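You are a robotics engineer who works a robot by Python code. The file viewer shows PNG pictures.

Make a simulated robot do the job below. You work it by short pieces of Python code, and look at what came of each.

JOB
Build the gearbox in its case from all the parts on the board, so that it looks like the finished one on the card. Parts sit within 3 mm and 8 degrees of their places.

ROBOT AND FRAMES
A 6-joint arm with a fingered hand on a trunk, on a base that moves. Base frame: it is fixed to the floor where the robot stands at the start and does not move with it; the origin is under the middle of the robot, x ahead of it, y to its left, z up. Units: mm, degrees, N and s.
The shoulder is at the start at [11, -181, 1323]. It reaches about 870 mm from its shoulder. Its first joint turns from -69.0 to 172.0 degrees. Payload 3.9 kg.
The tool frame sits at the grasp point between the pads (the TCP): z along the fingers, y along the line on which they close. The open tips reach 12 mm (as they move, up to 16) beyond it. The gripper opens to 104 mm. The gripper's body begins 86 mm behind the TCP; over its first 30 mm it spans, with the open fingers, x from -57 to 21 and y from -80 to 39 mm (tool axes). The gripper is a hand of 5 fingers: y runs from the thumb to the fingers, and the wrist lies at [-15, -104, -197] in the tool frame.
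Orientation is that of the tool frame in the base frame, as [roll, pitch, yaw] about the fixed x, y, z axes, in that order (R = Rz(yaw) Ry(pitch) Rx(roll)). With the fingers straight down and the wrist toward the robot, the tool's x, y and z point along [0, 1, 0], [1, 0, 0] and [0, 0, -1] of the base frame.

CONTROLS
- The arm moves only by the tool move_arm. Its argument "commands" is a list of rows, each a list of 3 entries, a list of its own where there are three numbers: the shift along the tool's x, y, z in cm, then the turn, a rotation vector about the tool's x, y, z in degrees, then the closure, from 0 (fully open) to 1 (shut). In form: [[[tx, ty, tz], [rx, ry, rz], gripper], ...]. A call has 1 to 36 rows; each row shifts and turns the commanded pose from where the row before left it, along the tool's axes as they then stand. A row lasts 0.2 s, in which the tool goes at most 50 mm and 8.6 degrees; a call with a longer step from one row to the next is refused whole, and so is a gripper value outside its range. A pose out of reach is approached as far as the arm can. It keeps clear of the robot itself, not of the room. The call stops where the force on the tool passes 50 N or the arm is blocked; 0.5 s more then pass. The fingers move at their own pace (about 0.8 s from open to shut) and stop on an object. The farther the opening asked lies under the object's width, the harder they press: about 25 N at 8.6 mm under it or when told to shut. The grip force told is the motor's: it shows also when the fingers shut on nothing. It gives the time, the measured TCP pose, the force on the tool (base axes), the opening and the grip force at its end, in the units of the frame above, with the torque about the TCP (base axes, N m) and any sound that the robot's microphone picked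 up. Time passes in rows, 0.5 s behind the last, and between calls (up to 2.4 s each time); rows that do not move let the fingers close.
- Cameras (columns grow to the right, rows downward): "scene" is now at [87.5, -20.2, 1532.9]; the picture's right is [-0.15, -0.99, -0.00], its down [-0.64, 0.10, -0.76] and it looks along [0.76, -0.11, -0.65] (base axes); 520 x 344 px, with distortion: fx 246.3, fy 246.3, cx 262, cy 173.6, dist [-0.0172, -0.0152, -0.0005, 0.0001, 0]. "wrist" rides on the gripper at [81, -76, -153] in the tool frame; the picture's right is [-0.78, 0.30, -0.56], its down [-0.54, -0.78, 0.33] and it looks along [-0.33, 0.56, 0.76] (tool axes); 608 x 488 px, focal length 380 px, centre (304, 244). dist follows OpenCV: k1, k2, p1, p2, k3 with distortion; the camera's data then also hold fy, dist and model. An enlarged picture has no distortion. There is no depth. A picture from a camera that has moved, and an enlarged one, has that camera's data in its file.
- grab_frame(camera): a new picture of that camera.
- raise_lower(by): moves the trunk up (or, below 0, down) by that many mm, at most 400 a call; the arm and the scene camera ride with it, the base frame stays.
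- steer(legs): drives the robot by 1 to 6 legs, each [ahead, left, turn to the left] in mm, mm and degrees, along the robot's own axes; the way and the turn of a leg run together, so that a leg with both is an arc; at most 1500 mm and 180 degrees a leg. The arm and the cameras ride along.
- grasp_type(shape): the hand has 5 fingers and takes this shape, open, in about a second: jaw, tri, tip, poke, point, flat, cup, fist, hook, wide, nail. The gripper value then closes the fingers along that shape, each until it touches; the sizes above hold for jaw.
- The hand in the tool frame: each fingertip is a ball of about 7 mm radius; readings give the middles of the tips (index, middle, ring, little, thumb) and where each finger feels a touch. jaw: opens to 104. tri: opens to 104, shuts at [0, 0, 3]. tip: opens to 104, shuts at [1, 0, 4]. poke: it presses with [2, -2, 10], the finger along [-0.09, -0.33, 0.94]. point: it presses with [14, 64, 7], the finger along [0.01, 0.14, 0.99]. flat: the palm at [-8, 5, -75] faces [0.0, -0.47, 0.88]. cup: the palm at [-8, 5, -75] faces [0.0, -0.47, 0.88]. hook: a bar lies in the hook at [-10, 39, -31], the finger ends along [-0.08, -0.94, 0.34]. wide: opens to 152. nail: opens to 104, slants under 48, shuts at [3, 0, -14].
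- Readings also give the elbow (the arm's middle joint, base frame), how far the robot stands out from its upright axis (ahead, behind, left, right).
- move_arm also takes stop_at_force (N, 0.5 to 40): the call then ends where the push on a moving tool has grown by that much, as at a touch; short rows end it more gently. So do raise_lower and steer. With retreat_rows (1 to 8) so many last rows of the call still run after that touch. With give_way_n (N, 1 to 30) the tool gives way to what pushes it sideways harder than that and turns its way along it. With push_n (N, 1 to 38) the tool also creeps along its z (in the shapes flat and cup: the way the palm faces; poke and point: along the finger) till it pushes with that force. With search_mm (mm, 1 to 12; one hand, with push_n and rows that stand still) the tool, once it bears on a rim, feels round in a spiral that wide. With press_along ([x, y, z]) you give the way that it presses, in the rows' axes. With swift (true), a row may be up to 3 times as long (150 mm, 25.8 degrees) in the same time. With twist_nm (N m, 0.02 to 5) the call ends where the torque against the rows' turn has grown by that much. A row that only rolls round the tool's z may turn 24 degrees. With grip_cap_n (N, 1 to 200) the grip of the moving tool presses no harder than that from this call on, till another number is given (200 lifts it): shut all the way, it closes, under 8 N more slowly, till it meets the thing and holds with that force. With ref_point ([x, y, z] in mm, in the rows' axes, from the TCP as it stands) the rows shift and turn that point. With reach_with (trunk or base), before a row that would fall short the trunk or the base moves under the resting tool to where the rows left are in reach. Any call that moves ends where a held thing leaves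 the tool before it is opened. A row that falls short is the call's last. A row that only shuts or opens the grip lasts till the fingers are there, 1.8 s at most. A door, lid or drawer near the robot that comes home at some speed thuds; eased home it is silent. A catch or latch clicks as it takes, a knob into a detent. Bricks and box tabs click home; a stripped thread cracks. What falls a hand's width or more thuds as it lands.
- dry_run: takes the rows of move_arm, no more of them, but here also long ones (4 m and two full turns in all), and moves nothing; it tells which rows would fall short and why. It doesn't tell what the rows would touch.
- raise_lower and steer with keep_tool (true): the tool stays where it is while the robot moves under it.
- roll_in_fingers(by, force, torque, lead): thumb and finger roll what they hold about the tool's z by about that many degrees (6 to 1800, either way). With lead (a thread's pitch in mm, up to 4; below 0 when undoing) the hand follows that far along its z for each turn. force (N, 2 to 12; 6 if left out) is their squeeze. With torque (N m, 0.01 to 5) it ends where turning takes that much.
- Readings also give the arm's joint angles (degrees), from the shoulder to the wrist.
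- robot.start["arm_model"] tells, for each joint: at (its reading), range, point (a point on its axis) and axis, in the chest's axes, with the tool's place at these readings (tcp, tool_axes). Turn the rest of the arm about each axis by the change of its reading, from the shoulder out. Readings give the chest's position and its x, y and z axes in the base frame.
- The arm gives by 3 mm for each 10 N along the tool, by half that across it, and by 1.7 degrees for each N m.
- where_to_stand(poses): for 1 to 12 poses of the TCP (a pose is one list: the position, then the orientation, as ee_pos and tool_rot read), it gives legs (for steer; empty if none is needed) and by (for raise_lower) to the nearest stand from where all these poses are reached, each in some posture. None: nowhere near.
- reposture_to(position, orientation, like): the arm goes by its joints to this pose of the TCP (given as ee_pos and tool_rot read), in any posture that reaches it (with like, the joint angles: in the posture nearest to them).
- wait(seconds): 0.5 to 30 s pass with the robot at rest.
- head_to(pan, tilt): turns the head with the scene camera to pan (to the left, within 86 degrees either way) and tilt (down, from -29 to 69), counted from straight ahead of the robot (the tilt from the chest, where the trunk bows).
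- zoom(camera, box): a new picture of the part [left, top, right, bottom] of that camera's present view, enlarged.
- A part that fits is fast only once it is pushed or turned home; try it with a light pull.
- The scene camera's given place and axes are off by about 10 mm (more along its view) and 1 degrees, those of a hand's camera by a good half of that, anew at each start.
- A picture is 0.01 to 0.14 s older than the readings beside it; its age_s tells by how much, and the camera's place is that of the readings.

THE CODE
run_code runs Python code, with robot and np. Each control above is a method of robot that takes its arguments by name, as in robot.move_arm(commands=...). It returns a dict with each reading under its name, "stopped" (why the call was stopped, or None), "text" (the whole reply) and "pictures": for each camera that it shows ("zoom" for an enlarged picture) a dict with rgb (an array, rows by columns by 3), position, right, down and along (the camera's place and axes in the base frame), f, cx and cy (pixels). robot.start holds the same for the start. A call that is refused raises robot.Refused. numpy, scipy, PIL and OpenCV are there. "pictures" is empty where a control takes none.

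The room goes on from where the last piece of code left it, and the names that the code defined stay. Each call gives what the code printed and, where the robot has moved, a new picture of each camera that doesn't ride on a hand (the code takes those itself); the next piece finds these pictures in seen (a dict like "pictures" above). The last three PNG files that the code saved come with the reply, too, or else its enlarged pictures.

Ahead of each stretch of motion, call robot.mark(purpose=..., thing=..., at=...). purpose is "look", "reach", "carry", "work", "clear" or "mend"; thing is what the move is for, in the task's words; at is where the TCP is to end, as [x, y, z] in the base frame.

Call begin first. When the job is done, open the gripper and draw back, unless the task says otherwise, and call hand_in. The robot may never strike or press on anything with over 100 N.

Request:
begin()

```text
The code runs in /workdir/runs/start0.
time_s: 0.0
ee_pos: [440.4, -406.4, 1066.3]
tool_rot: [-179.9, -0.1, 90.0]
wrist_force: [-0.2, 0.5, 0.2]
torque: [-0.02, -0.01, 0.02]
gripper_width: 103.5
grasp_force: 0.1
shape: jaw
fingertips: [[6.2, 58.2, 3.1], [-11.1, 58.6, 3.8], [-28.5, 58.7, 0.1], [-42.1, 57.2, -19.2], [-0.3, -60.1, 2.0]]
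joint angles: [-3.3, 71.9, 0.0, 122.5, 52.7, -65.2, 34.2]
elbow: [33.9, -494.0, 1221.3]
trunk travel left (down, up): [-425.0, 32.0]
robot x, y, heading: [-1.2, -0.4, -0.5]
stands out: [517.0, 284.0, 284.0, 577.0]
chest position: [-29.1, -4.8, 1320.6]
chest axes: [[1.0, 0.0, -0.0036], [0.0, 1.0, 0.0039], [0.0036, -0.0039, 1.0]]
head pan, tilt: [-8.5, 39.9]
at 0 s; pictures: scene
```

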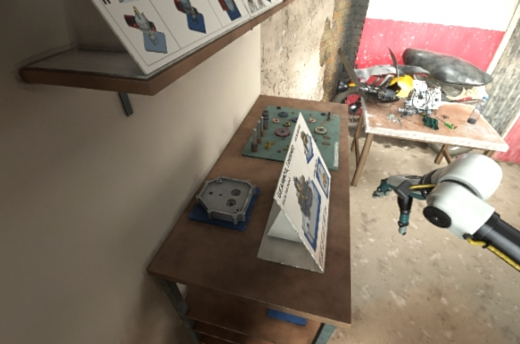

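```python
print(robot.start.keys())
print({k:v for k,v in robot.start.items() if k not in ('pictures','text')})
p=robot.start['pictures']['scene']
print({k:v for k,v in p.items() if k!='rgb'})
from PIL import Image
def save(im,name,scale=1):
    im=Image.fromarray(im)
    if scale!=1: im=im.resize((int(im.width*scale),int(im.height*scale)),Image.LANCZOS)
    im.save(name)
r=robot.zoom(camera='scene',box=[230,85,350,175]); save(r['pictures']['zoom']['rgb'],'a.png')
r=robot.zoom(camera='scene',box=[170,160,290,250]); save(r['pictures']['zoom']['rgb'],'b.png')
r=robot.zoom(camera='scene',box=[80,0,290,100]); save(r['pictures']['zoom']['rgb'],'c.png')
print(r['pictures']['zoom']['rgb'].shape)
```

```text
dict_keys(['stopped', 'text', 'time_s', 'ee_pos', 'tool_rot', 'wrist_force', 'torque', 'gripper_width', 'grasp_force', 'shape', 'fingertips', 'joint angles', 'elbow', 'trunk travel left (down, up)', 'robot x, y, heading', 'stands out', 'chest position', 'chest axes', 'head pan, tilt', 'pictures', 'arm_model'])
{'stopped': None, 'time_s': 0.0, 'ee_pos': [440.4, -406.4, 1066.3], 'tool_rot': [-179.9, -0.1, 90.0], 'wrist_force': [-0.2, 0.5, 0.2], 'torque': [-0.02, -0.01, 0.02], 'gripper_width': 103.5, 'grasp_force': 0.1, 'shape': 'jaw', 'fingertips': [[6.2, 58.2, 3.1], [-11.1, 58.6, 3.8], [-28.5, 58.7, 0.1], [-42.1, 57.2, -19.2], [-0.3, -60.1, 2.0]], 'joint angles': [-3.3, 71.9, 0.0, 122.5, 52.7, -65.2, 34.2], 'elbow': [33.9, -494.0, 1221.3], 'trunk travel left (down, up)': [-425.0, 32.0], 'robot x, y, heading': [-1.2, -0.4, -0.5], 'stands out': [517.0, 284.0, 284.0, 577.0], 'chest position': [-29.1, -4.8, 1320.6], 'chest axes': [[1.0, 0.0, -0.0036], [0.0, 1.0, 0.0039], [0.0036, -0.0039, 1.0]], 'head pan, tilt': [-8.5, 39.9], 'arm_model': {'at': [-3.31, 71.89, 0.0, 122.5, 52.74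, -65.17, 34.19], 'range': [[-66.0, 170.0], [-23.0, 147.0], [0.0, 0.0], [2.0, 144.0], [-164.0, 164.0], [-115.0, 115.0], [-172.0, 172.0]], 'point': [[39.8, -106.5, 1.5], [39.8, -176.2, 1.8], [38.0, -270.7, -28.7], [63.7, -491.1, -101.4], [161.9, -465.5, -98.8], [365.0, -411.1, -53.6], [398.3, -411.4, -97.4]], 'axis': [[0.0, -1.0, 0.0039], [-0.9983, 0.0002, 0.0576], [0.0, 0.0, 0.0], [0.0547, -0.3071, 0.9501], [0.8516, 0.5111, 0.1162], [0.448, -0.8248, 0.3449], [0.6046, -0.0047, -0.7965]], 'slides': [False, False, False, False, False, False, False], 'tcp': [470.1, -397.3, -250.5], 'tool_axes': [[-0.0005, 1.0, -0.0063], [1.0, 0.0006, 0.0035], [0.0035, -0.0063, -1.0]]}}
{'position': array([  87.5,  -20.2, 1532.9]), 'right': array([-0.148 , -0.989 , -0.0033]), 'down': array([-0.6376,  0.0979, -0.7642]), 'along': array([ 0.7561, -0.111 , -0.645 ]), 'f': 246.3, 'cx': 262.0, 'cy': 173.6, 'fy': 246.3, 'dist': array([-0.0172, -0.0152, -0.0005,  0.0001,  0.    ]), 'model': 'radial', 'age_s': 0.027}
(347, 520, 3)
at 0 s; pictures: a.png, b.png, c.png
```

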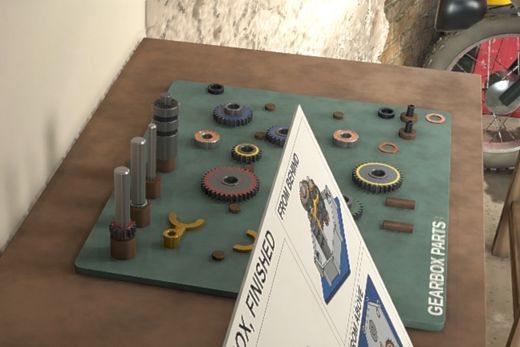

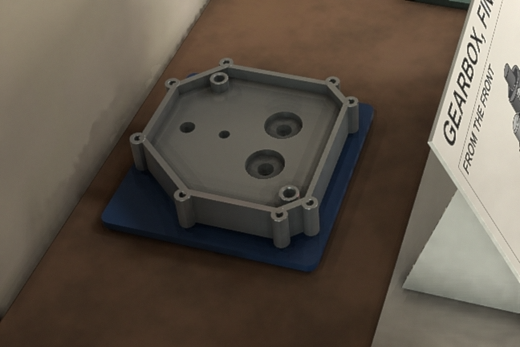

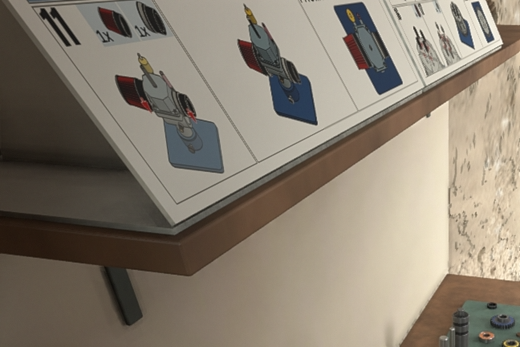

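```python
import cv2
from scipy.spatial.transform import Rotation as Rot
def ray(p,u,v):
    if 'dist' in p and p['dist'] is not None and np.any(np.array(p['dist'])!=0):
        K=np.array([[p['f'],0,p['cx']],[0,p.get('fy',p['f']),p['cy']],[0,0,1]])
        x,y=cv2.undistortPoints(np.array([[[u,v]]],float),K,np.array(p['dist']))[0,0]
    else:
        x=(u-p['cx'])/p['f']; y=(v-p['cy'])/p.get('fy',p['f'])
    d=np.array(p['right'])*x+np.array(p['down'])*y+np.array(p['along'])
    return np.array(p['position'],float),d/np.linalg.norm(d)
def onz(p,u,v,z):
    o,d=ray(p,u,v); return o+d*(z-o[2])/d[2]
def proj(p,X):
    X=np.atleast_2d(X)-np.array(p['position'])
    x=X@np.array(p['right']); y=X@np.array(p['down']); z=X@np.array(p['along'])
    x=x/z;y=y/z
    if 'dist' in p and p['dist'] is not None:
        k1,k2,p1,p2,k3=p['dist']; r2=x*x+y*y; s=1+k1*r2+k2*r2**2+k3*r2**3
        x,y=x*s+2*p1*x*y+p2*(r2+2*x*x), y*s+p1*(r2+2*y*y)+2*p2*x*y
    return np.stack([x*p['f']+p['cx'],y*p.get('fy',p['f'])+p['cy']],1)
P0=robot.start['pictures']['scene']
for z in (700,800,850,900):
    print(z,[onz(P0,*uv,z).round() .tolist() for uv in [(148,270),(351,323),(348,104),(260,95)]])
save(P0['rgb'],'a.png',2.5)
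r=robot.zoom(camera='scene',box=[240,105,400,280]); save(r['pictures']['zoom']['rgb'],'b.png',2)
print({k:v for k,v in r['pictures']['zoom'].items() if k!='rgb'})
```

```text
700 [[593.0, 323.0, 700.0], [319.0, -328.0, 700.0], [1804.0, -962.0, 700.0], [2085.0, -299.0, 700.0]]
800 [[532.0, 282.0, 800.0], [291.0, -291.0, 800.0], [1598.0, -849.0, 800.0], [1845.0, -266.0, 800.0]]
850 [[502.0, 261.0, 850.0], [277.0, -273.0, 850.0], [1495.0, -792.0, 850.0], [1725.0, -249.0, 850.0]]
900 [[471.0, 241.0, 900.0], [263.0, -254.0, 900.0], [1392.0, -735.0, 900.0], [1605.0, -232.0, 900.0]]
{'position': array([  87.5,  -20.2, 1532.9]), 'right': array([-0.148 , -0.989 , -0.0033]), 'down': array([-0.6376,  0.0979, -0.7642]), 'along': array([ 0.7561, -0.111 , -0.645 ]), 'f': 482.4, 'cx': 144.6, 'cy': 135.3, 'age_s': 0.027}
at 0 s; pictures: a.png, b.png
```

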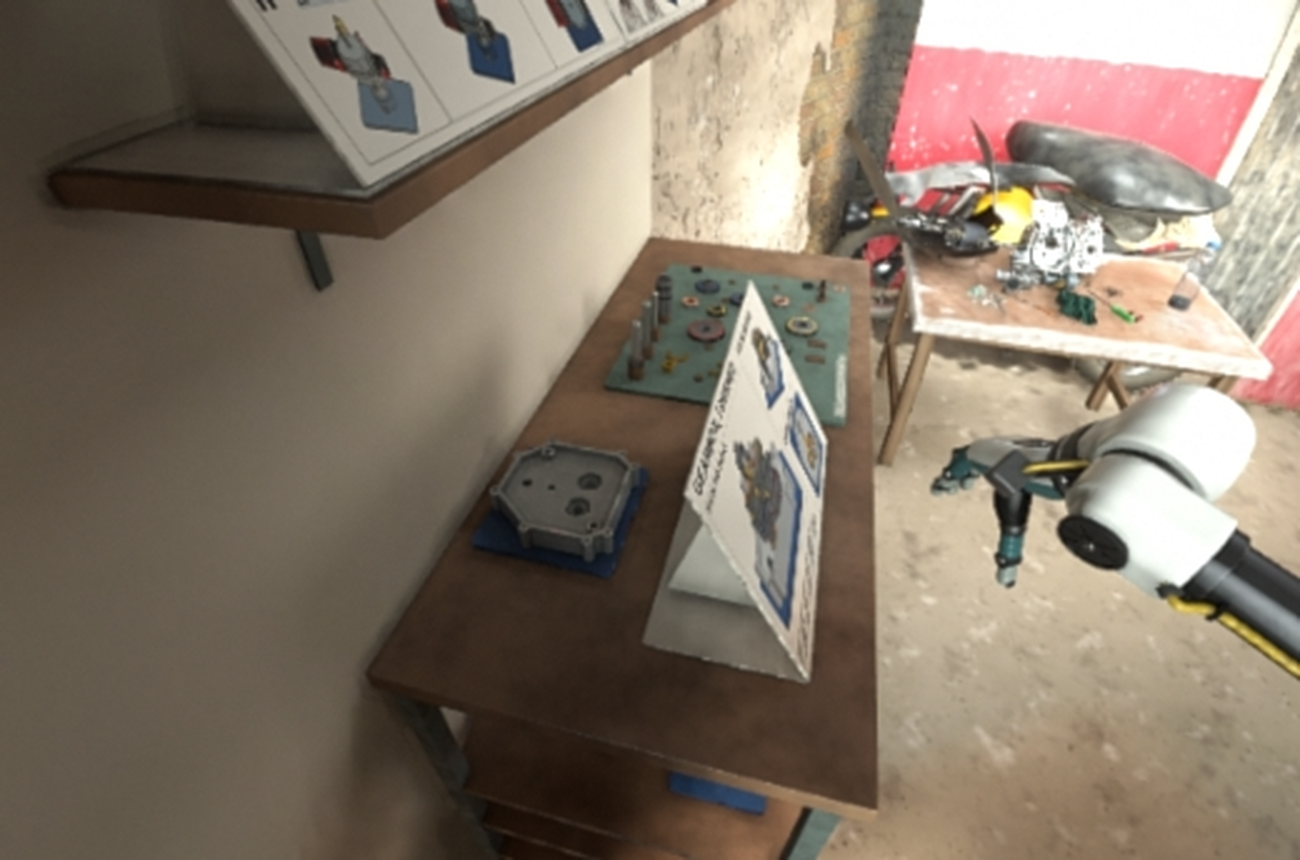

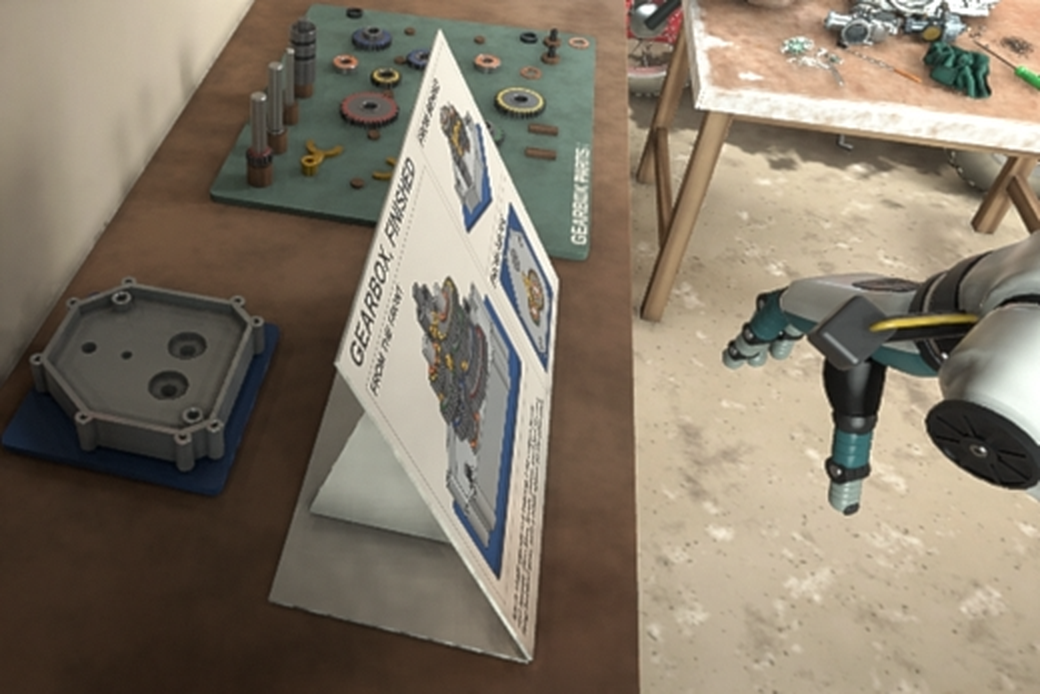

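```python
robot.mark(purpose='look',thing='the floor in front of the bench',at=[440,-406,1066])
r=robot.head_to(pan=-60,tilt=40)
print(r['text'])
P1=r['pictures'].get('scene')
```

```text
time_s: 1.6
ee_pos: [440.3, -406.4, 1066.4]
tool_rot: [-179.9, -0.1, 90.0]
wrist_force: [0.0, -0.3, -0.5]
torque: [-0.01, -0.04, 0.0]
gripper_width: 103.5
grasp_force: 0.2
shape: jaw
fingertips: [[6.2, 58.2, 3.1], [-11.1, 58.6, 3.8], [-28.5, 58.7, 0.1], [-42.1, 57.2, -19.2], [-0.3, -60.1, 2.0]]
joint angles: [-3.4, 72.1, 0.0, 122.5, 52.9, -64.9, 34.4]
elbow: [35.6, -495.6, 1220.8]
trunk travel left (down, up): [-425.0, 32.0]
robot x, y, heading: [-1.2, -0.4, -0.5]
stands out: [516.0, 284.0, 284.0, 578.0]
chest position: [-29.2, -4.9, 1320.7]
chest axes: [[1.0, 0.0, -0.0036], [0.0, 1.0, 0.0039], [0.0036, -0.0039, 1.0]]
head pan, tilt: [-59.9, 39.9]
at 2 s; pictures: scene
```

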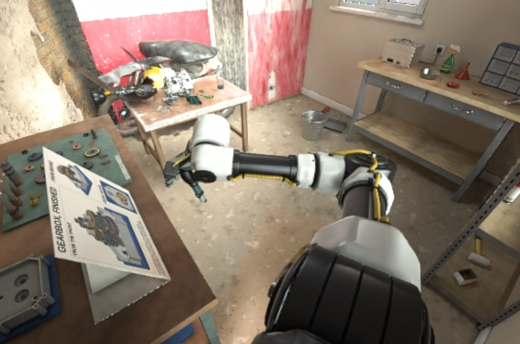

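```python
P1=seen['scene']
print({k:v for k,v in P1.items() if k!='rgb'})
save(P1['rgb'],'a.png',2.5)
for n,uv in dict(rack1=(424,281),rack2=(480,330),bench2a=(350,143),bench2b=(456,200),bucket=(312,138),tleg1=(163,182),tleg2=(247,144),corner=(302,95)).items():
    print(n,onz(P1,*uv,0).round())
for z in (800,850,900):
    print(z,[onz(P1,*uv,z).round() .tolist() for uv in [(218,301),(108,115)]])
```

```text
{'position': array([  40.2,  -89.6, 1532.8]), 'right': array([-0.8654, -0.5011,  0.0011]), 'down': array([-0.3243,  0.5584, -0.7635]), 'along': array([ 0.3819, -0.6611, -0.6458]), 'f': 246.3, 'cx': 262.0, 'cy': 173.6, 'fy': 246.3, 'dist': array([-0.0172, -0.0152, -0.0005,  0.0001,  0.    ]), 'model': 'radial', 'age_s': 0.034}
rack1 [ -492. -1255.     0.]
rack2 [ -810. -1090.     0.]
bench2a [  353. -2624.     0.]
bench2b [ -691. -2197.     0.]
bucket [  765. -2506.     0.]
tleg1 [ 1681. -1092.     0.]
tleg2 [ 1350. -2020.     0.]
corner [ 1356. -3606.     0.]
800 [[299.0, -286.0, 800.0], [1634.0, -847.0, 800.0]]
850 [[281.0, -273.0, 850.0], [1525.0, -795.0, 850.0]]
900 [[264.0, -259.0, 900.0], [1416.0, -744.0, 900.0]]
at 2 s; pictures: a.png
```

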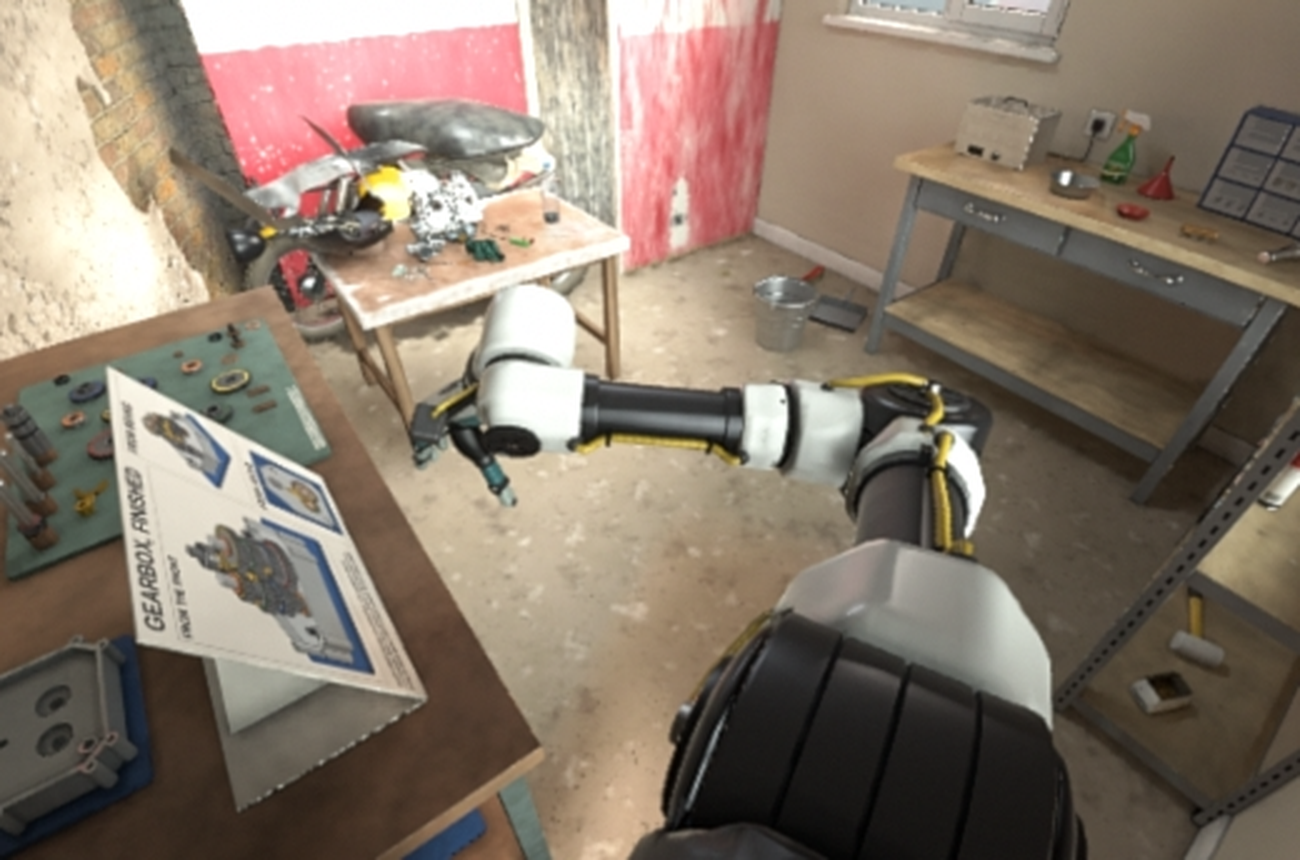

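```python
def tri(obs):
    A=np.zeros((3,3));b=np.zeros(3)
    for p,u,v in obs:
        o,d=ray(p,u,v); M=np.eye(3)-np.outer(d,d); A+=M; b+=M@o
    X=np.linalg.solve(A,b)
    return X,[np.round(proj(p,X)[0]-[u,v],1).tolist() for p,u,v in obs]
s=2.5
pts={'corner':((878,808),(543,750)),'cardtopL':((685,496),(137,643)),'cardtopR':((751,281),(108,367)),'cardbotL':((810,680),(427,697)),'cardbackL':((643,643),(238,809)),'boardFR':((843,424),(331,455)),'boardBL':((606,386),(8,578)),'farcorner':((868,261),(270,286))}
for n,(a,b) in pts.items():
    print(n,*[np.round(x) if i==0 else x for i,x in enumerate(tri([(P0,a[0]/s,a[1]/s),(P1,b[0]/s,b[1]/s)]))])
z=860
c0=onz(P0,878/s,808/s,z); c1=onz(P0,868/s,261/s,z)
eu=(c1-c0)/np.linalg.norm(c1-c0); ev=np.cross([0,0,1],eu); print(c0,eu,np.degrees(np.arctan2(eu[1],eu[0])))
def buv(X): return np.round([(X-c0)@eu,(X-c0)@ev,X[2]])
for n,uv in dict(back=(370,675),far=(868,261),farback=(650,238),cardbotL=(810,680),cardbackL=(643,643),cardbotR=(827,440),plate1=(474,545),plate2=(612,575),plate3=(648,467),boardBL=(606,386),boardFL=(843,424),boardFR=(850,288),boardBR=(672,263)).items():
    print(n,buv(onz(P0,uv[0]/s,uv[1]/s,z)))
print(buv(np.zeros(3)))
```

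```text
corner [ 269. -261.  888.] [[0.5, -1.3], [0.3, 1.3]]
cardtopL [ 442. -100. 1166.] [[1.2, -2.4], [0.3, 3.3]]
cardtopR [ 824. -261. 1163.] [[0.6, -1.6], [0.5, 2.0]]
cardbotL [ 392. -233.  917.] [[1.0, -2.1], [0.3, 2.4]]
cardbackL [466. -65. 911.] [[1.2, -2.1], [0.1, 3.1]]
boardFR [ 821. -443.  894.] [[0.4, -1.0], [0.2, 1.2]]
boardBL [952. -65. 921.] [[0.6, -1.3], [0.2, 2.0]]
farcorner [1363. -717.  920.] [[0.6, -1.3], [0.2, 1.5]]
[ 273.71624949 -269.44216395  860.        ] [ 0.92154529 -0.38827089  0.        ] -22.846951735697477
back [ -0. 571. 860.]
far [1297.    0.  860.]
farback [1303.  575.  860.]
cardbotL [121.  75. 860.]
cardbackL [120. 274. 860.]
cardbotR [559.  74. 860.]
plate1 [208. 543. 860.]
plate2 [207. 340. 860.]
plate3 [422. 348. 860.]
boardBL [616. 480. 860.]
boardFL [609.  49. 860.]
boardFR [1133.   43.  860.]
boardBR [1163.  481.  860.]
[-357.  142.    0.]
at 2 s; pictures: none, as the robot has not moved
```

```python
z=900
c0=onz(P0,878/s,808/s,z); c1=onz(P0,868/s,261/s,z)
eu=(c1-c0)/np.linalg.norm(c1-c0); ev=np.cross([0,0,1],eu); print(c0,eu,np.degrees(np.arctan2(eu[1],eu[0])))
for n,uv in dict(back=(370,675),far=(868,261),farback=(650,238),cardbotL=(810,680),cardbackL=(643,643),cardbotR=(827,440),plate1=(474,545),plate2=(612,575),plate3=(648,467),boardBL=(606,386),boardFL=(843,424),boardFR=(850,288),boardBR=(672,263)).items():
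    print(n,buv(onz(P0,uv[0]/s,uv[1]/s,z)))
def onv(p,u,v,V):
    o,d=ray(p,u,v); t=(V-(o-c0)@ev)/(d@ev); return o+t*d
for V in (540,560,580):
    X=onv(P0,55/s,178/s,V); print(V,buv(X), buv(onz(P0,378/s,205/s,X[2])), buv(onz(P0,722/s,0/s,X[2])), buv(onv(P0,322/s,288/s,V)))
print(buv(onv(P0,685/s,496/s,163)),buv(onv(P0,751/s,281/s,163)))
print(buv(np.zeros(3)))
```

```text
[ 262.64677411 -254.62616371  900.        ] [ 9.21545288e-01 -3.88270888e-01  9.31696883e-17] -22.84695173569747
back [ -0. 537. 900.]
far [1220.    0.  900.]
farback [1226.  541.  900.]
cardbotL [114.  70. 900.]
cardbackL [113. 258. 900.]
cardbotR [525.  69. 900.]
plate1 [196. 511. 900.]
plate2 [195. 320. 900.]
plate3 [397. 327. 900.]
boardBL [579. 452. 900.]
boardFL [572.  46. 900.]
boardFR [1066.   40.  900.]
boardBR [1094.  453.  900.]
540 [ -14.  540. 1435.] [ -17.  336. 1435.] [ 927.  339. 1435.] [ 138.  540. 1294.]
560 [  -2.  560. 1431.] [  -5.  346. 1431.] [ 987.  349. 1431.] [ 158.  560. 1282.]
580 [  11.  580. 1426.] [   7.  355. 1426.] [1048.  359. 1426.] [ 178.  580. 1270.]
[-172.  163. 1449.] [ -76.  163. 1447.]
[-341.  133.    0.]
at 2 s; pictures: none, as the robot has not moved
```

```python
import pickle,os
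LOG={}
def Z(box,cam='scene',name=None,scale=2,key=None):
    p=robot.zoom(camera=cam,box=[int(b) for b in box])['pictures']['zoom']
    if name: save(p['rgb'],name,scale)
    if key: LOG[key]=p
    return p
Z([30,130,190,300],name='a.png',key='P1card',scale=2.5)
Z([0,110,140,240],name='b.png',key='P1board',scale=2.5)
Z([0,240,110,344],key='P1case')
w=robot.grab_frame(camera='wrist'); W0=w['pictures']['wrist']; save(W0['rgb'],'c.png',1.5)
print({k:v for k,v in W0.items() if k!='rgb'})
```

```text
{'position': array([ 364.8, -323.8, 1217.6]), 'right': array([ 0.296 , -0.7772,  0.5553]), 'down': array([-0.7773, -0.534 , -0.3329]), 'along': array([ 0.5552, -0.3331, -0.7622]), 'f': 379.8, 'cx': 304.0, 'cy': 244.0, 'age_s': 0.048}
at 2 s; pictures: a.png, b.png, c.png
```

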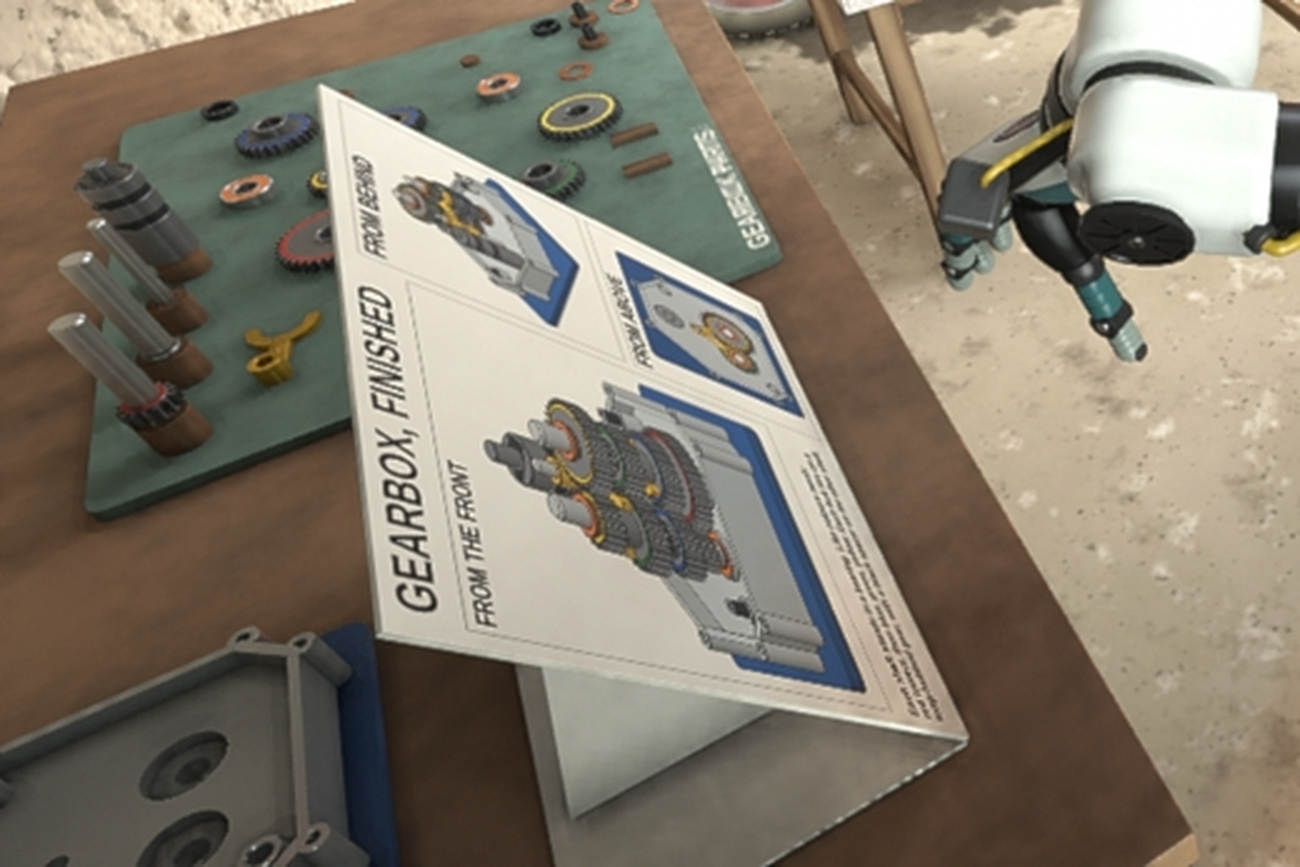

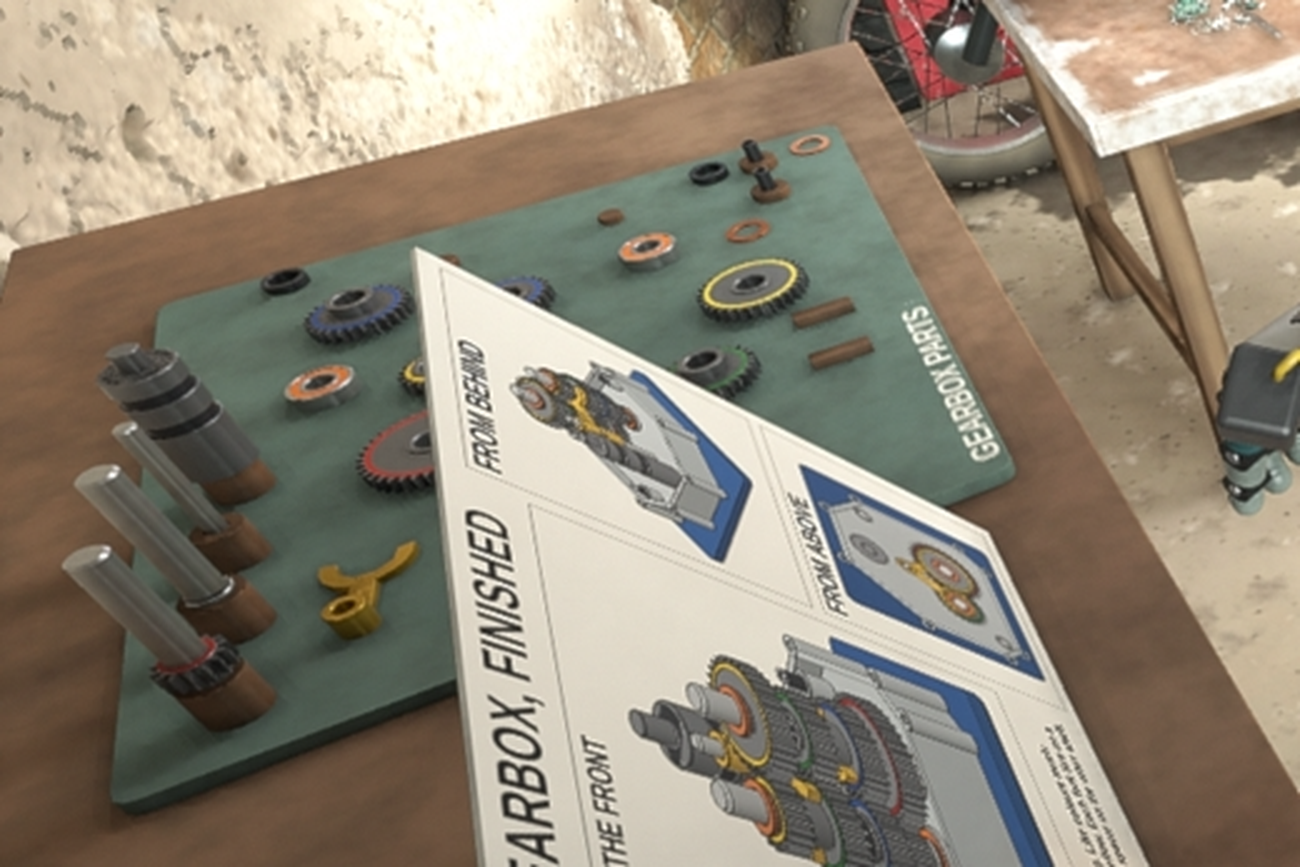

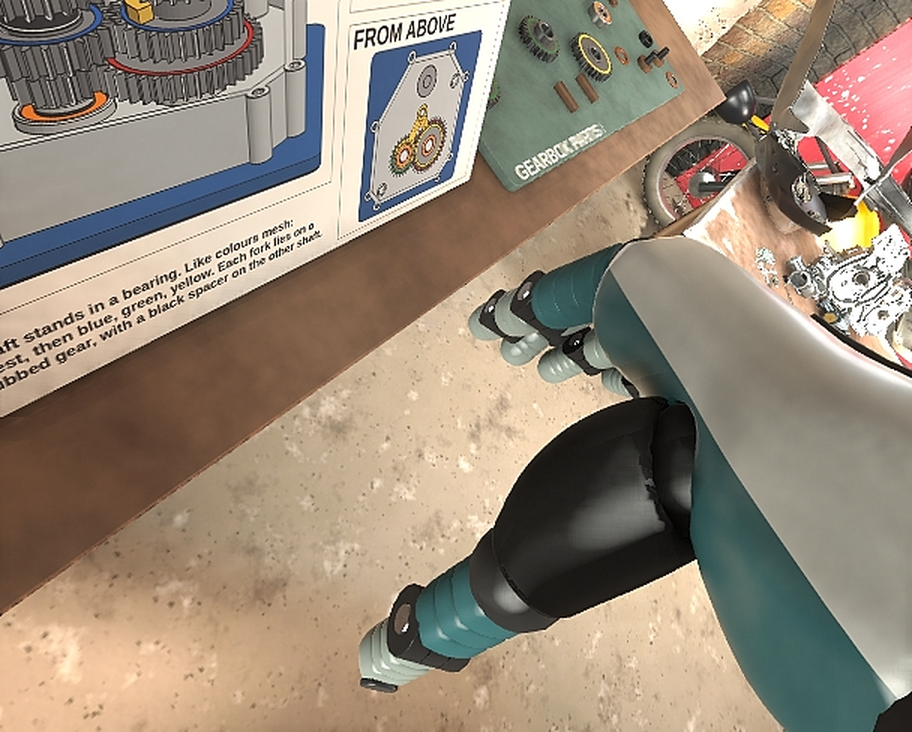

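```python
pc=LOG['P1card']
corn=np.array([(378,637),(319,85),(760,300),(968,738)])/2.5
dirs=[ray(pc,*c)[1] for c in corn]; o=pc['position']
# parallelogram: TL+BR=TR+BL
A=np.stack([dirs[0],-dirs[1],dirs[2],-dirs[3]],1)
t=np.linalg.svd(A)[2][-1]; t=t/t[0]
Q=np.array([d*k for d,k in zip(dirs,t)]); wd=np.linalg.norm(Q[1]-Q[0]); ht=np.linalg.norm(Q[3]-Q[0]); print(wd/ht)
Q=o+Q*420/wd; print(Q.round(),[buv(q) for q in Q])
CARD=Q
def mosaic(tiles,O,ex,ey,W,H,res):
    xs,ys=np.meshgrid(np.arange(int(W*res))/res,np.arange(int(H*res))/res)
    X=O+xs[...,None]*ex+ys[...,None]*ey
    acc=np.zeros(xs.shape+(3,));ws=np.zeros(xs.shape)
    for p in tiles:
        uv=proj(p,X.reshape(-1,3)).reshape(xs.shape+(2,)).astype(np.float32)
        h,w=p['rgb'].shape[:2]
        wt=np.clip(np.minimum(np.minimum(uv[...,0],w-1-uv[...,0]),np.minimum(uv[...,1],h-1-uv[...,1])),0,30)
        im=cv2.remap(p['rgb'],uv[...,0],uv[...,1],cv2.INTER_CUBIC)
        acc+=im*wt[...,None];ws+=wt
    return (acc/np.maximum(ws,1e-6)[...,None]).clip(0,255).astype(np.uint8)
def tiles_over(box,cam='scene',tw=86,th=57):
    T=[]
    nx=int(np.ceil((box[2]-box[0]-tw)/(tw*0.8)))+1; ny=int(np.ceil((box[3]-box[1]-th)/(th*0.8)))+1
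    for x in np.linspace(box[0],box[2]-tw,max(nx,1)):
        for y in np.linspace(box[1],box[3]-th,max(ny,1)):
            T.append(Z([x,y,x+tw,y+th],cam))
    return T
T1=tiles_over([35,140,180,285]); print(len(T1))
ex=(Q[1]-Q[0])/420; ey=(Q[3]-Q[0])/np.linalg.norm(Q[3]-Q[0])
M=mosaic(T1,Q[0],ex,ey,420,300,3.6); save(M,'a.png')
M=mosaic([W0],Q[0],ex,ey,420,320,3); save(M,'b.png')
```

```text
1.41867591182784
[[ 469. -104. 1148.]
 [ 855. -269. 1154.]
 [ 797. -407.  899.]
 [ 410. -242.  893.]] [array([ 132.,  219., 1148.]), array([ 552.,  217., 1154.]), array([551.,  67., 899.]), array([131.,  69., 893.])]
6
at 2 s; pictures: a.png, b.png
```

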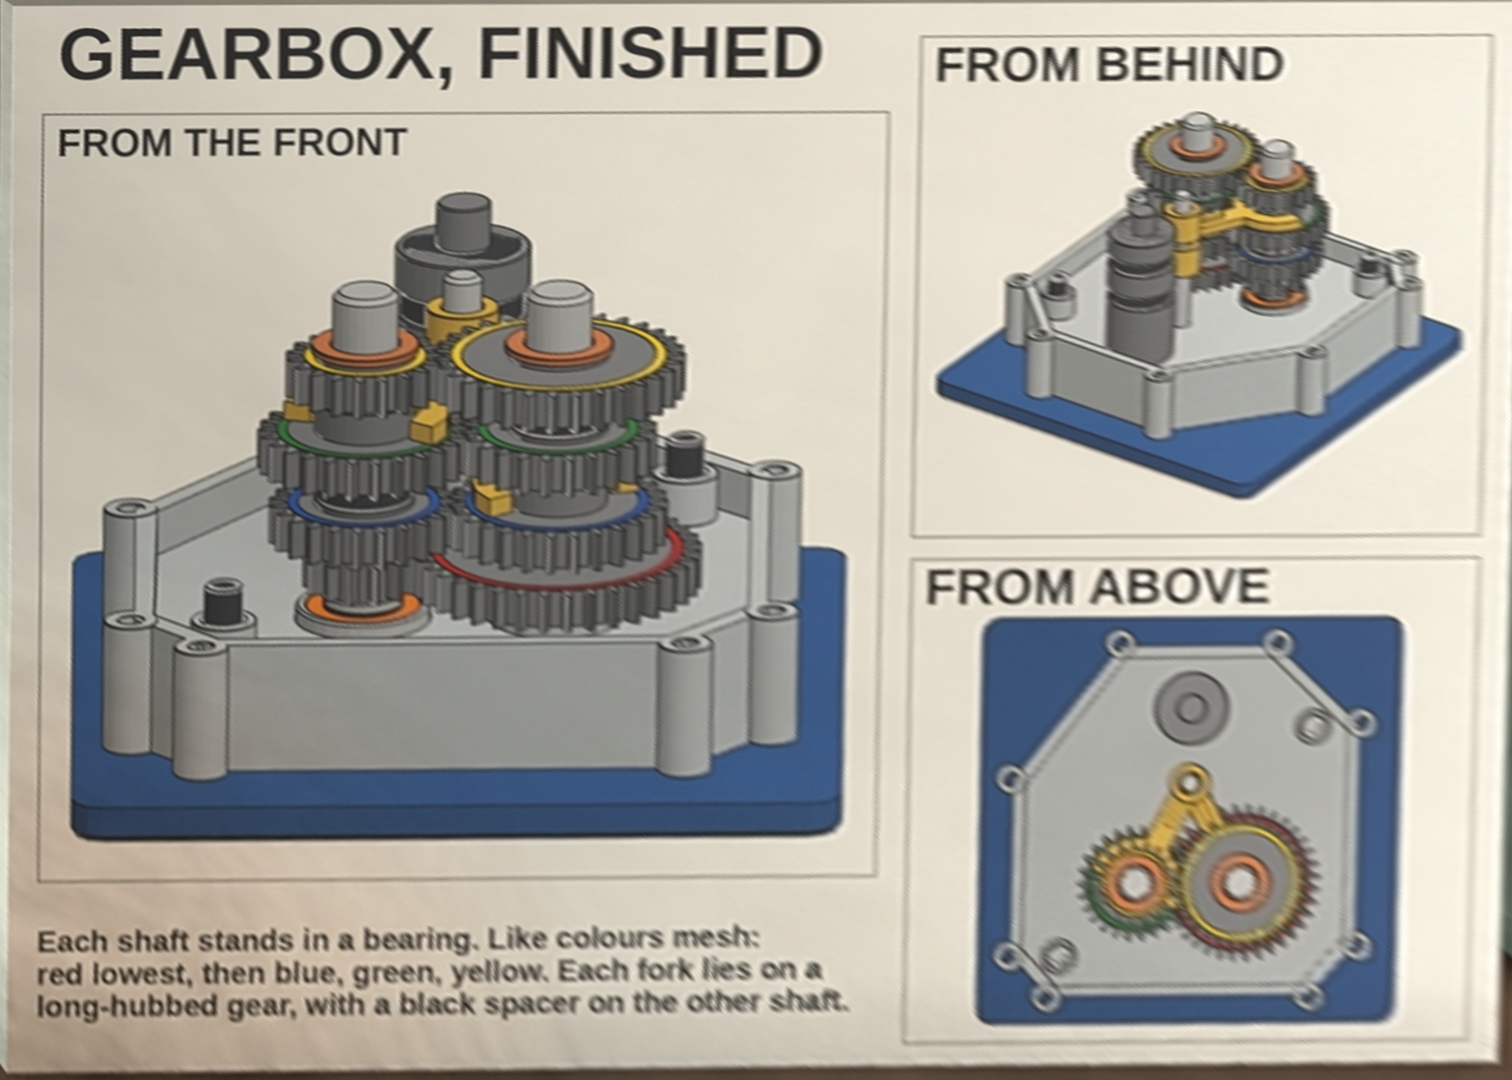

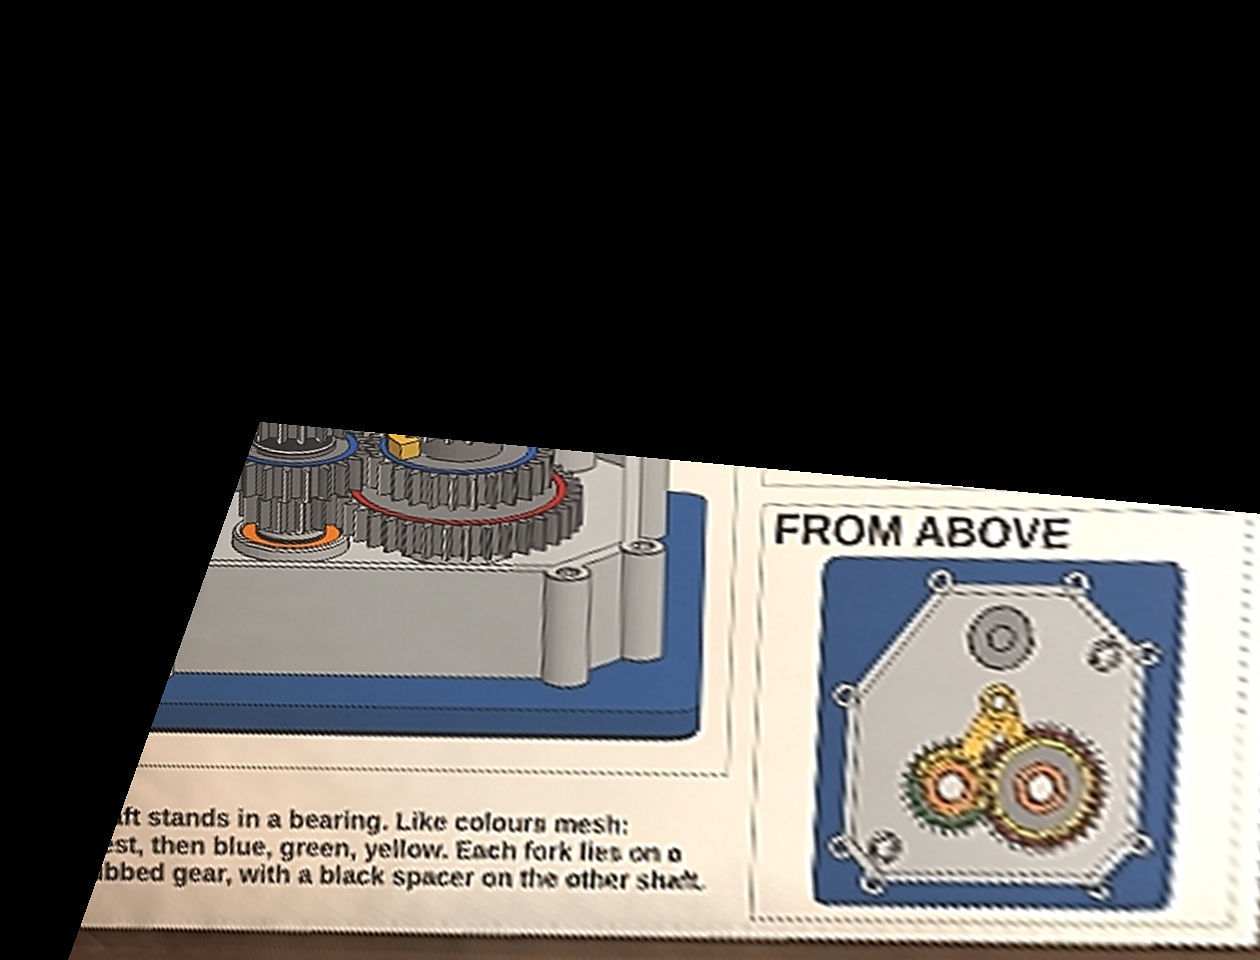

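```python
AM=robot.start['arm_model']
JI=[0,1,3,4,5,6]
JP=np.array(AM['point'])[JI]; JA=np.array(AM['axis'])[JI]; JA/=np.linalg.norm(JA,axis=1)[:,None]
Q0=np.array(AM['at'])[JI]; JR=np.array(AM['range'])[JI]
T0=np.array(AM['tcp']); R0=np.array(AM['tool_axes']).T
def rv(a,deg):
    t=np.radians(deg);K=np.array([[0,-a[2],a[1]],[a[2],0,-a[0]],[-a[1],a[0],0]]);return np.eye(3)+np.sin(t)*K+(1-np.cos(t))*K@K
def fk(q):
    R=np.eye(3);t=np.zeros(3);P=[];A=[]
    for i in range(6):
        p=R@JP[i]+t;a=R@JA[i];P.append(p);A.append(a)
        Ri=rv(a,q[i]-Q0[i]);R=Ri@R;t=Ri@(t-p)+p
    return R@T0+t,R@R0,np.array(P),np.array(A)
def ik(p,R,q,it=40):
    q=np.array(q,float)
    for k in range(it):
        t,Rt,P,A=fk(q)
        e=np.r_[p-t,200*Rot.from_matrix(R@Rt.T).as_rotvec()]
        if np.linalg.norm(e)<0.3: break
        J=np.vstack([np.cross(A,t-P).T,200*A.T])
        dq=np.degrees(J.T@np.linalg.solve(J@J.T+100*np.eye(6),e))
        dq*=min(1,25/np.abs(dq).max())
        q=np.clip(q+dq,JR[:,0],JR[:,1])
    return q,np.linalg.norm(e),P
t,R,P,A=fk(Q0); print(P.round(),t,R.round(2))
print([np.round(R.T@(p-t)) for p in P[3:]])
t,R,P,A=fk(np.zeros(6)); print(P.round(),A.round(2),t,R.round(2))
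# card triangulated with hand camera for scale
for n,a,b in [('cardBR',(760,300),(471,180)),('boardFL',(783,262),(510,192))]:
    X,e=tri([(pc,a[0]/2.5,a[1]/2.5),(W0,b[0]/1.5,b[1]/1.5)]); print(n,buv(X),e)
X,e=tri([(P1,270/2.5,286/2.5),(W0,724/1.5,96/1.5)]); print(buv(X),e)
def W(u,v,z): return c0+eu*u+ev*v+np.array([0,0,z-c0[2]])
for yaw in (67,100,130,160):
    poses=[list(W(u,v,z))+[180,0,90+yaw] for u,v,z in [(275,385,930),(300,470,1020),(620,100,920),(1050,80,920),(1050,400,920),(620,420,1000)]]
    r=robot.where_to_stand(poses=[[float(x) for x in p] for p in poses]); print(yaw,r['text'])
    r=robot.where_to_stand(poses=[[float(x) for x in p] for p in poses[:2]]); print(yaw,r['text'])
```

```text
[[  40. -106.    2.]
 [  40. -176.    2.]
 [  64. -491. -101.]
 [ 162. -466.  -99.]
 [ 365. -411.  -54.]
 [ 398. -411.  -97.]] [ 470.1 -397.3 -250.5] [[-0.    1.    0.  ]
 [ 1.    0.   -0.01]
 [-0.01  0.   -1.  ]]
[array([ -69., -308., -152.]), array([ -15., -104., -197.]), array([ -15.,  -71., -153.])]
[[  40. -106.    2.]
 [  40. -176.    2.]
 [  70. -177. -329.]
 [  40. -178. -426.]
 [  40. -240. -632.]
 [  40. -241. -687.]] [[ 0. -1.  0.]
 [-1. -0. -0.]
 [-0. -1.  0.]
 [ 0. -0. -1.]
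 [ 0. -1.  0.]
 [ 0. -0. -1.]] [   4.55366935 -226.25398029 -852.25498357] [[-0.   0.8 -0.6]
 [ 1.  -0.  -0. ]
 [-0.  -0.6 -0.8]]
cardBR [617.  67. 840.] [[1.4, 2.8], [3.1, -2.6]]
boardFL [695.  39. 812.] [[0.5, 1.8], [2.0, -1.1]]
[1480.  -18.  811.] [[0.5, -0.4], [-1.2, -0.6]]
67 legs: None
by: None
67 legs: [[75.0, 75.0, 0.0], [0.0, 0.0, 30.0]]
by: -100.0
100 legs: None
by: None
100 legs: [[75.0, 75.0, 0.0], [0.0, 0.0, 30.0]]
by: -200.0
130 legs: None
by: None
130 legs: [[75.0, 75.0, 0.0], [0.0, 0.0, 30.0]]
by: -300.0
160 legs: None
by: None
160 legs: [[75.0, 75.0, 0.0], [0.0, 0.0, 60.0]]
by: 0.0
at 2 s; pictures: scene
```

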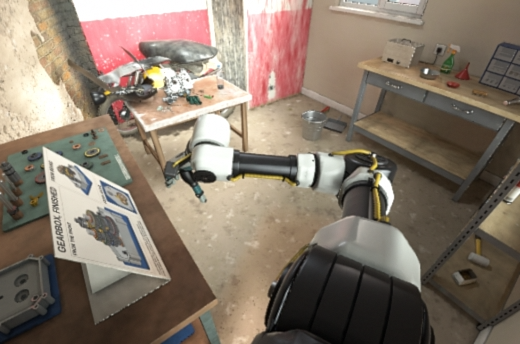

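```python
def Rof(rpy): return Rot.from_euler('xyz',rpy,degrees=True).as_matrix()
cur=dict(p=np.array([440.3,-406.4,1066.4]),R=Rof([-179.9,-0.1,90]))
def row_to(p0,R0_,p1,R1,g):
    return [list(map(float,R0_.T@(np.array(p1)-p0)/10)),list(map(float,Rot.from_matrix(R0_.T@R1).as_rotvec(degrees=True))),float(g)]
for x in (600,700,800,900,1000,1100):
    r=robot.dry_run(commands=[row_to(cur['p'],cur['R'],[x,-180,860],Rof([180,0,90]),0)])
    print(x,r['text'])
    r=robot.where_to_stand(poses=[[x,-180,860,180,0,90]]); print('   ',r['text'].replace('\n',' '))
```

```text
600 every row is in reach
fingertips at the last pose, as now bent (base frame): [[659.0, -172.0, 858.0], [660.0, -189.0, 857.0], [660.0, -206.0, 861.0], [658.0, -221.0, 880.0], [542.0, -178.0, 858.0]]
    legs: [] by: -100.0
700 would fall short: row 1 (row 1: the arm is stretched; short by 4.0 mm and 0.0 degrees; the last pose is in reach with the trunk moved by -100.0 mm; with reach_with the robot looks for a place from which the rows are in reach)
fingertips at the last pose, as now bent (base frame): [[759.0, -172.0, 858.0], [760.0, -189.0, 857.0], [760.0, -206.0, 861.0], [758.0, -221.0, 880.0], [642.0, -178.0, 859.0]]
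    legs: [] by: -300.0
800 would fall short: row 1 (row 1: the arm is stretched; short by 113.0 mm and 0.0 degrees; the last pose is in reach with the trunk moved by -350.0 mm; with reach_with the robot looks for a place from which the rows are in reach)
fingertips at the last pose, as now bent (base frame): [[859.0, -172.0, 858.0], [860.0, -189.0, 857.0], [860.0, -206.0, 861.0], [858.0, -221.0, 880.0], [742.0, -178.0, 859.0]]
    legs: [[75.0, 75.0, 0.0], [0.0, 0.0, 15.0]] by: -300.0
900 would fall short: row 1 (row 1: the arm is stretched; short by 216.0 mm and 0.0 degrees; no clear posture reaches the last pose from here; it does with the base 200.0 mm ahead and 0.0 to the left and the trunk moved by -150.0; with reach_with the robot looks for a place from which the rows are in reach)
fingertips at the last pose, as now bent (base frame): [[959.0, -172.0, 858.0], [960.0, -189.0, 857.0], [960.0, -206.0, 861.0], [958.0, -221.0, 880.0], [842.0, -178.0, 859.0]]
    legs: [[75.0, 75.0, 0.0], [0.0, 0.0, 30.0]] by: -300.0
1000 would fall short: row 1 (row 1: the arm is stretched; short by 318.0 mm and 0.0 degrees; no clear posture reaches the last pose from here; it does with the base 300.0 mm ahead and 0.0 to the left and the trunk moved by -150.0; with reach_with the robot looks for a place from which the rows are in reach)
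fingertips at the last pose, as now bent (base frame): [[1059.0, -172.0, 858.0], [1060.0, -189.0, 857.0], [1060.0, -206.0, 861.0], [1058.0, -221.0, 880.0], [942.0, -178.0, 859.0]]
    legs: [[300.0, -600.0, 0.0], [0.0, 0.0, 90.0]] by: -300.0
1100 would fall short: row 1 (row 1: the arm is stretched; short by 417.0 mm and 0.0 degrees; no clear posture reaches the last pose from here; it does with the base 450.0 mm ahead and 0.0 to the left; with reach_with the robot looks for a place from which the rows are in reach)
fingertips at the last pose, as now bent (base frame): [[1159.0, -172.0, 858.0], [1160.0, -189.0, 857.0], [1160.0, -206.0, 861.0], [1158.0, -221.0, 881.0], [1042.0, -178.0, 859.0]]
    legs: [[600.0, -750.0, 0.0], [0.0, 0.0, 90.0]] by: -300.0
at 2 s; pictures: scene
```

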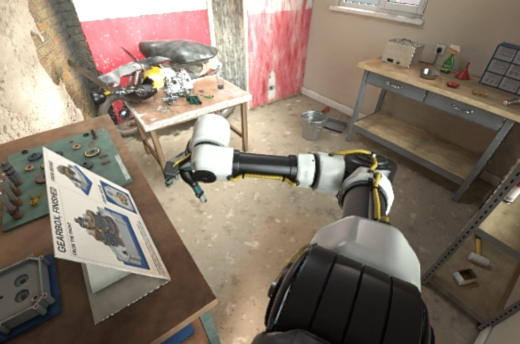

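```python
import time
VIEWS={}
def snap(key,cam,boxes=(),r=None):
    g=robot.grab_frame(camera=cam)
    v=dict(cam=cam,full=g['pictures'][cam],tiles=[Z(b,cam) for b in boxes],read={k:x for k,x in g.items() if k not in('pictures','text')})
    VIEWS[key]=v; return v
def grid(box,tw,th,ov=0.85):
    nx=max(1,int(np.ceil((box[2]-box[0]-tw)/(tw*ov)))+1); ny=max(1,int(np.ceil((box[3]-box[1]-th)/(th*ov)))+1)
    return [[x,y,x+tw,y+th] for x in np.linspace(box[0],box[2]-tw,nx) for y in np.linspace(box[1],box[3]-th,ny)]
v=snap('s1','scene',grid([0,105,230,344],130,86)); print(v['read'].keys())
v=snap('w0','wrist',grid([0,0,608,488],203,163))
robot.mark(purpose='look',thing='the case',at=[440,-406,1066])
r=robot.head_to(pan=-5,tilt=45)
v=snap('s2','scene',grid([120,50,440,320],130,86))
pickle.dump(VIEWS,open('views.pkl','wb'))
print(r['text'])
```

```text
dict_keys(['stopped', 'taken'])
time_s: 3.2
ee_pos: [440.3, -406.4, 1066.3]
tool_rot: [-179.9, -0.2, 90.0]
wrist_force: [-0.3, -0.4, 0.5]
torque: [0.04, 0.03, -0.03]
gripper_width: 103.5
grasp_force: 0.1
shape: jaw
fingertips: [[6.2, 58.2, 3.1], [-11.1, 58.6, 3.8], [-28.5, 58.7, 0.1], [-42.1, 57.2, -19.2], [-0.3, -60.1, 2.0]]
joint angles: [-3.5, 72.1, 0.0, 122.5, 52.9, -64.9, 34.3]
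elbow: [35.6, -495.6, 1220.8]
trunk travel left (down, up): [-425.0, 32.0]
robot x, y, heading: [-1.2, -0.4, -0.5]
stands out: [516.0, 284.0, 284.0, 578.0]
chest position: [-29.1, -4.8, 1320.6]
chest axes: [[1.0, 0.0, -0.0036], [0.0, 1.0, 0.0039], [0.0036, -0.0039, 1.0]]
head pan, tilt: [-5.1, 45.1]
at 3 s; pictures: scene, 077_zoom.png, 078_zoom.png, 079_zoom.png
```

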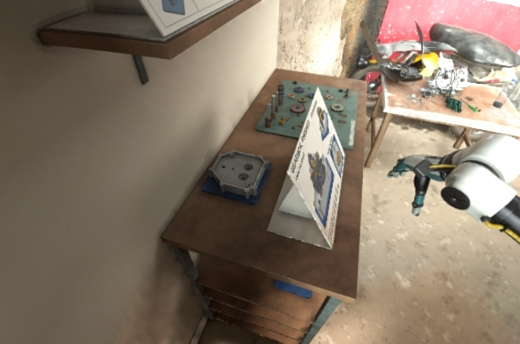

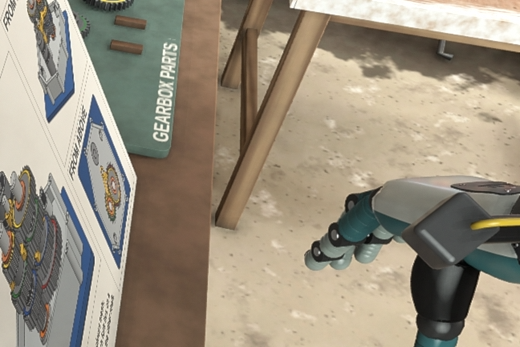

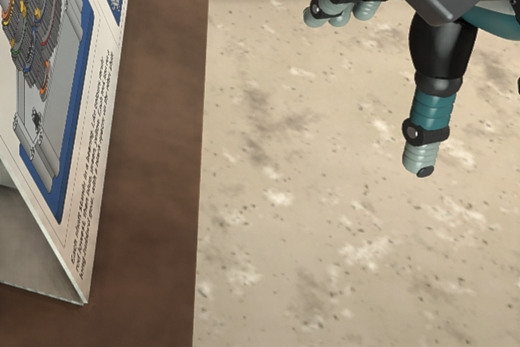

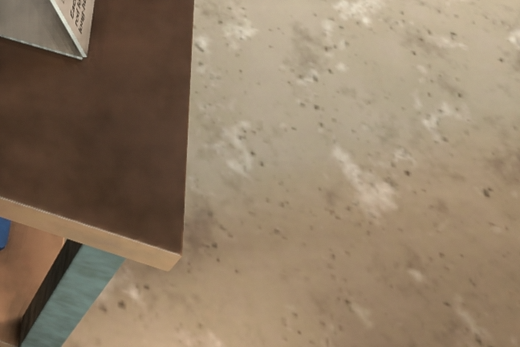

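```python
from PIL import ImageDraw
def draw(p,name,pts=(),scale=2,lines=(),r_mm=None,crop=None):
    im=Image.fromarray(p['rgb']).resize((int(p['rgb'].shape[1]*scale),int(p['rgb'].shape[0]*scale)),Image.BICUBIC)
    d=ImageDraw.Draw(im)
    for X in pts:
        u,v=(proj(p,X)[0]+OFF)*scale
        rr=3 if r_mm is None else r_mm*p['f']/((np.array(X)-p['position'])@p['along'])*scale
        d.ellipse([u-rr,v-rr,u+rr,v+rr],outline=(255,0,0)); d.point([u,v],fill=(255,255,0))
    for L in lines:
        col=(0,255,0)
        if isinstance(L,tuple): L,col=L
        uv=(proj(p,L)+OFF)*scale; d.line([tuple(x) for x in uv],fill=col)
    if crop: im=im.crop([int(c*scale) for c in crop])
    if name: im.save(name)
    return im
OFF=0.0
tips=np.array(r['fingertips']); TW=np.array(r['ee_pos'])+tips@Rof(r['tool_rot']).T
LOG['case0']=Z([194,145,281,203],name='a.png',scale=2.5)
p=Z([365,150,465,220]); LOG['tips_s2']=p; draw(p,'b.png',TW,r_mm=7)
p=Z([200,150,450,480],'wrist'); LOG['tips_w0']=p; draw(p,'c.png',TW,r_mm=7)
print(LOG['case0']['f'],LOG['case0']['cx'],LOG['case0']['cy'],LOG['case0']['rgb'].shape)
```

```text
1469.5 406.5 170.6 (347, 520, 3)
at 3 s; pictures: a.png, b.png, c.png
```

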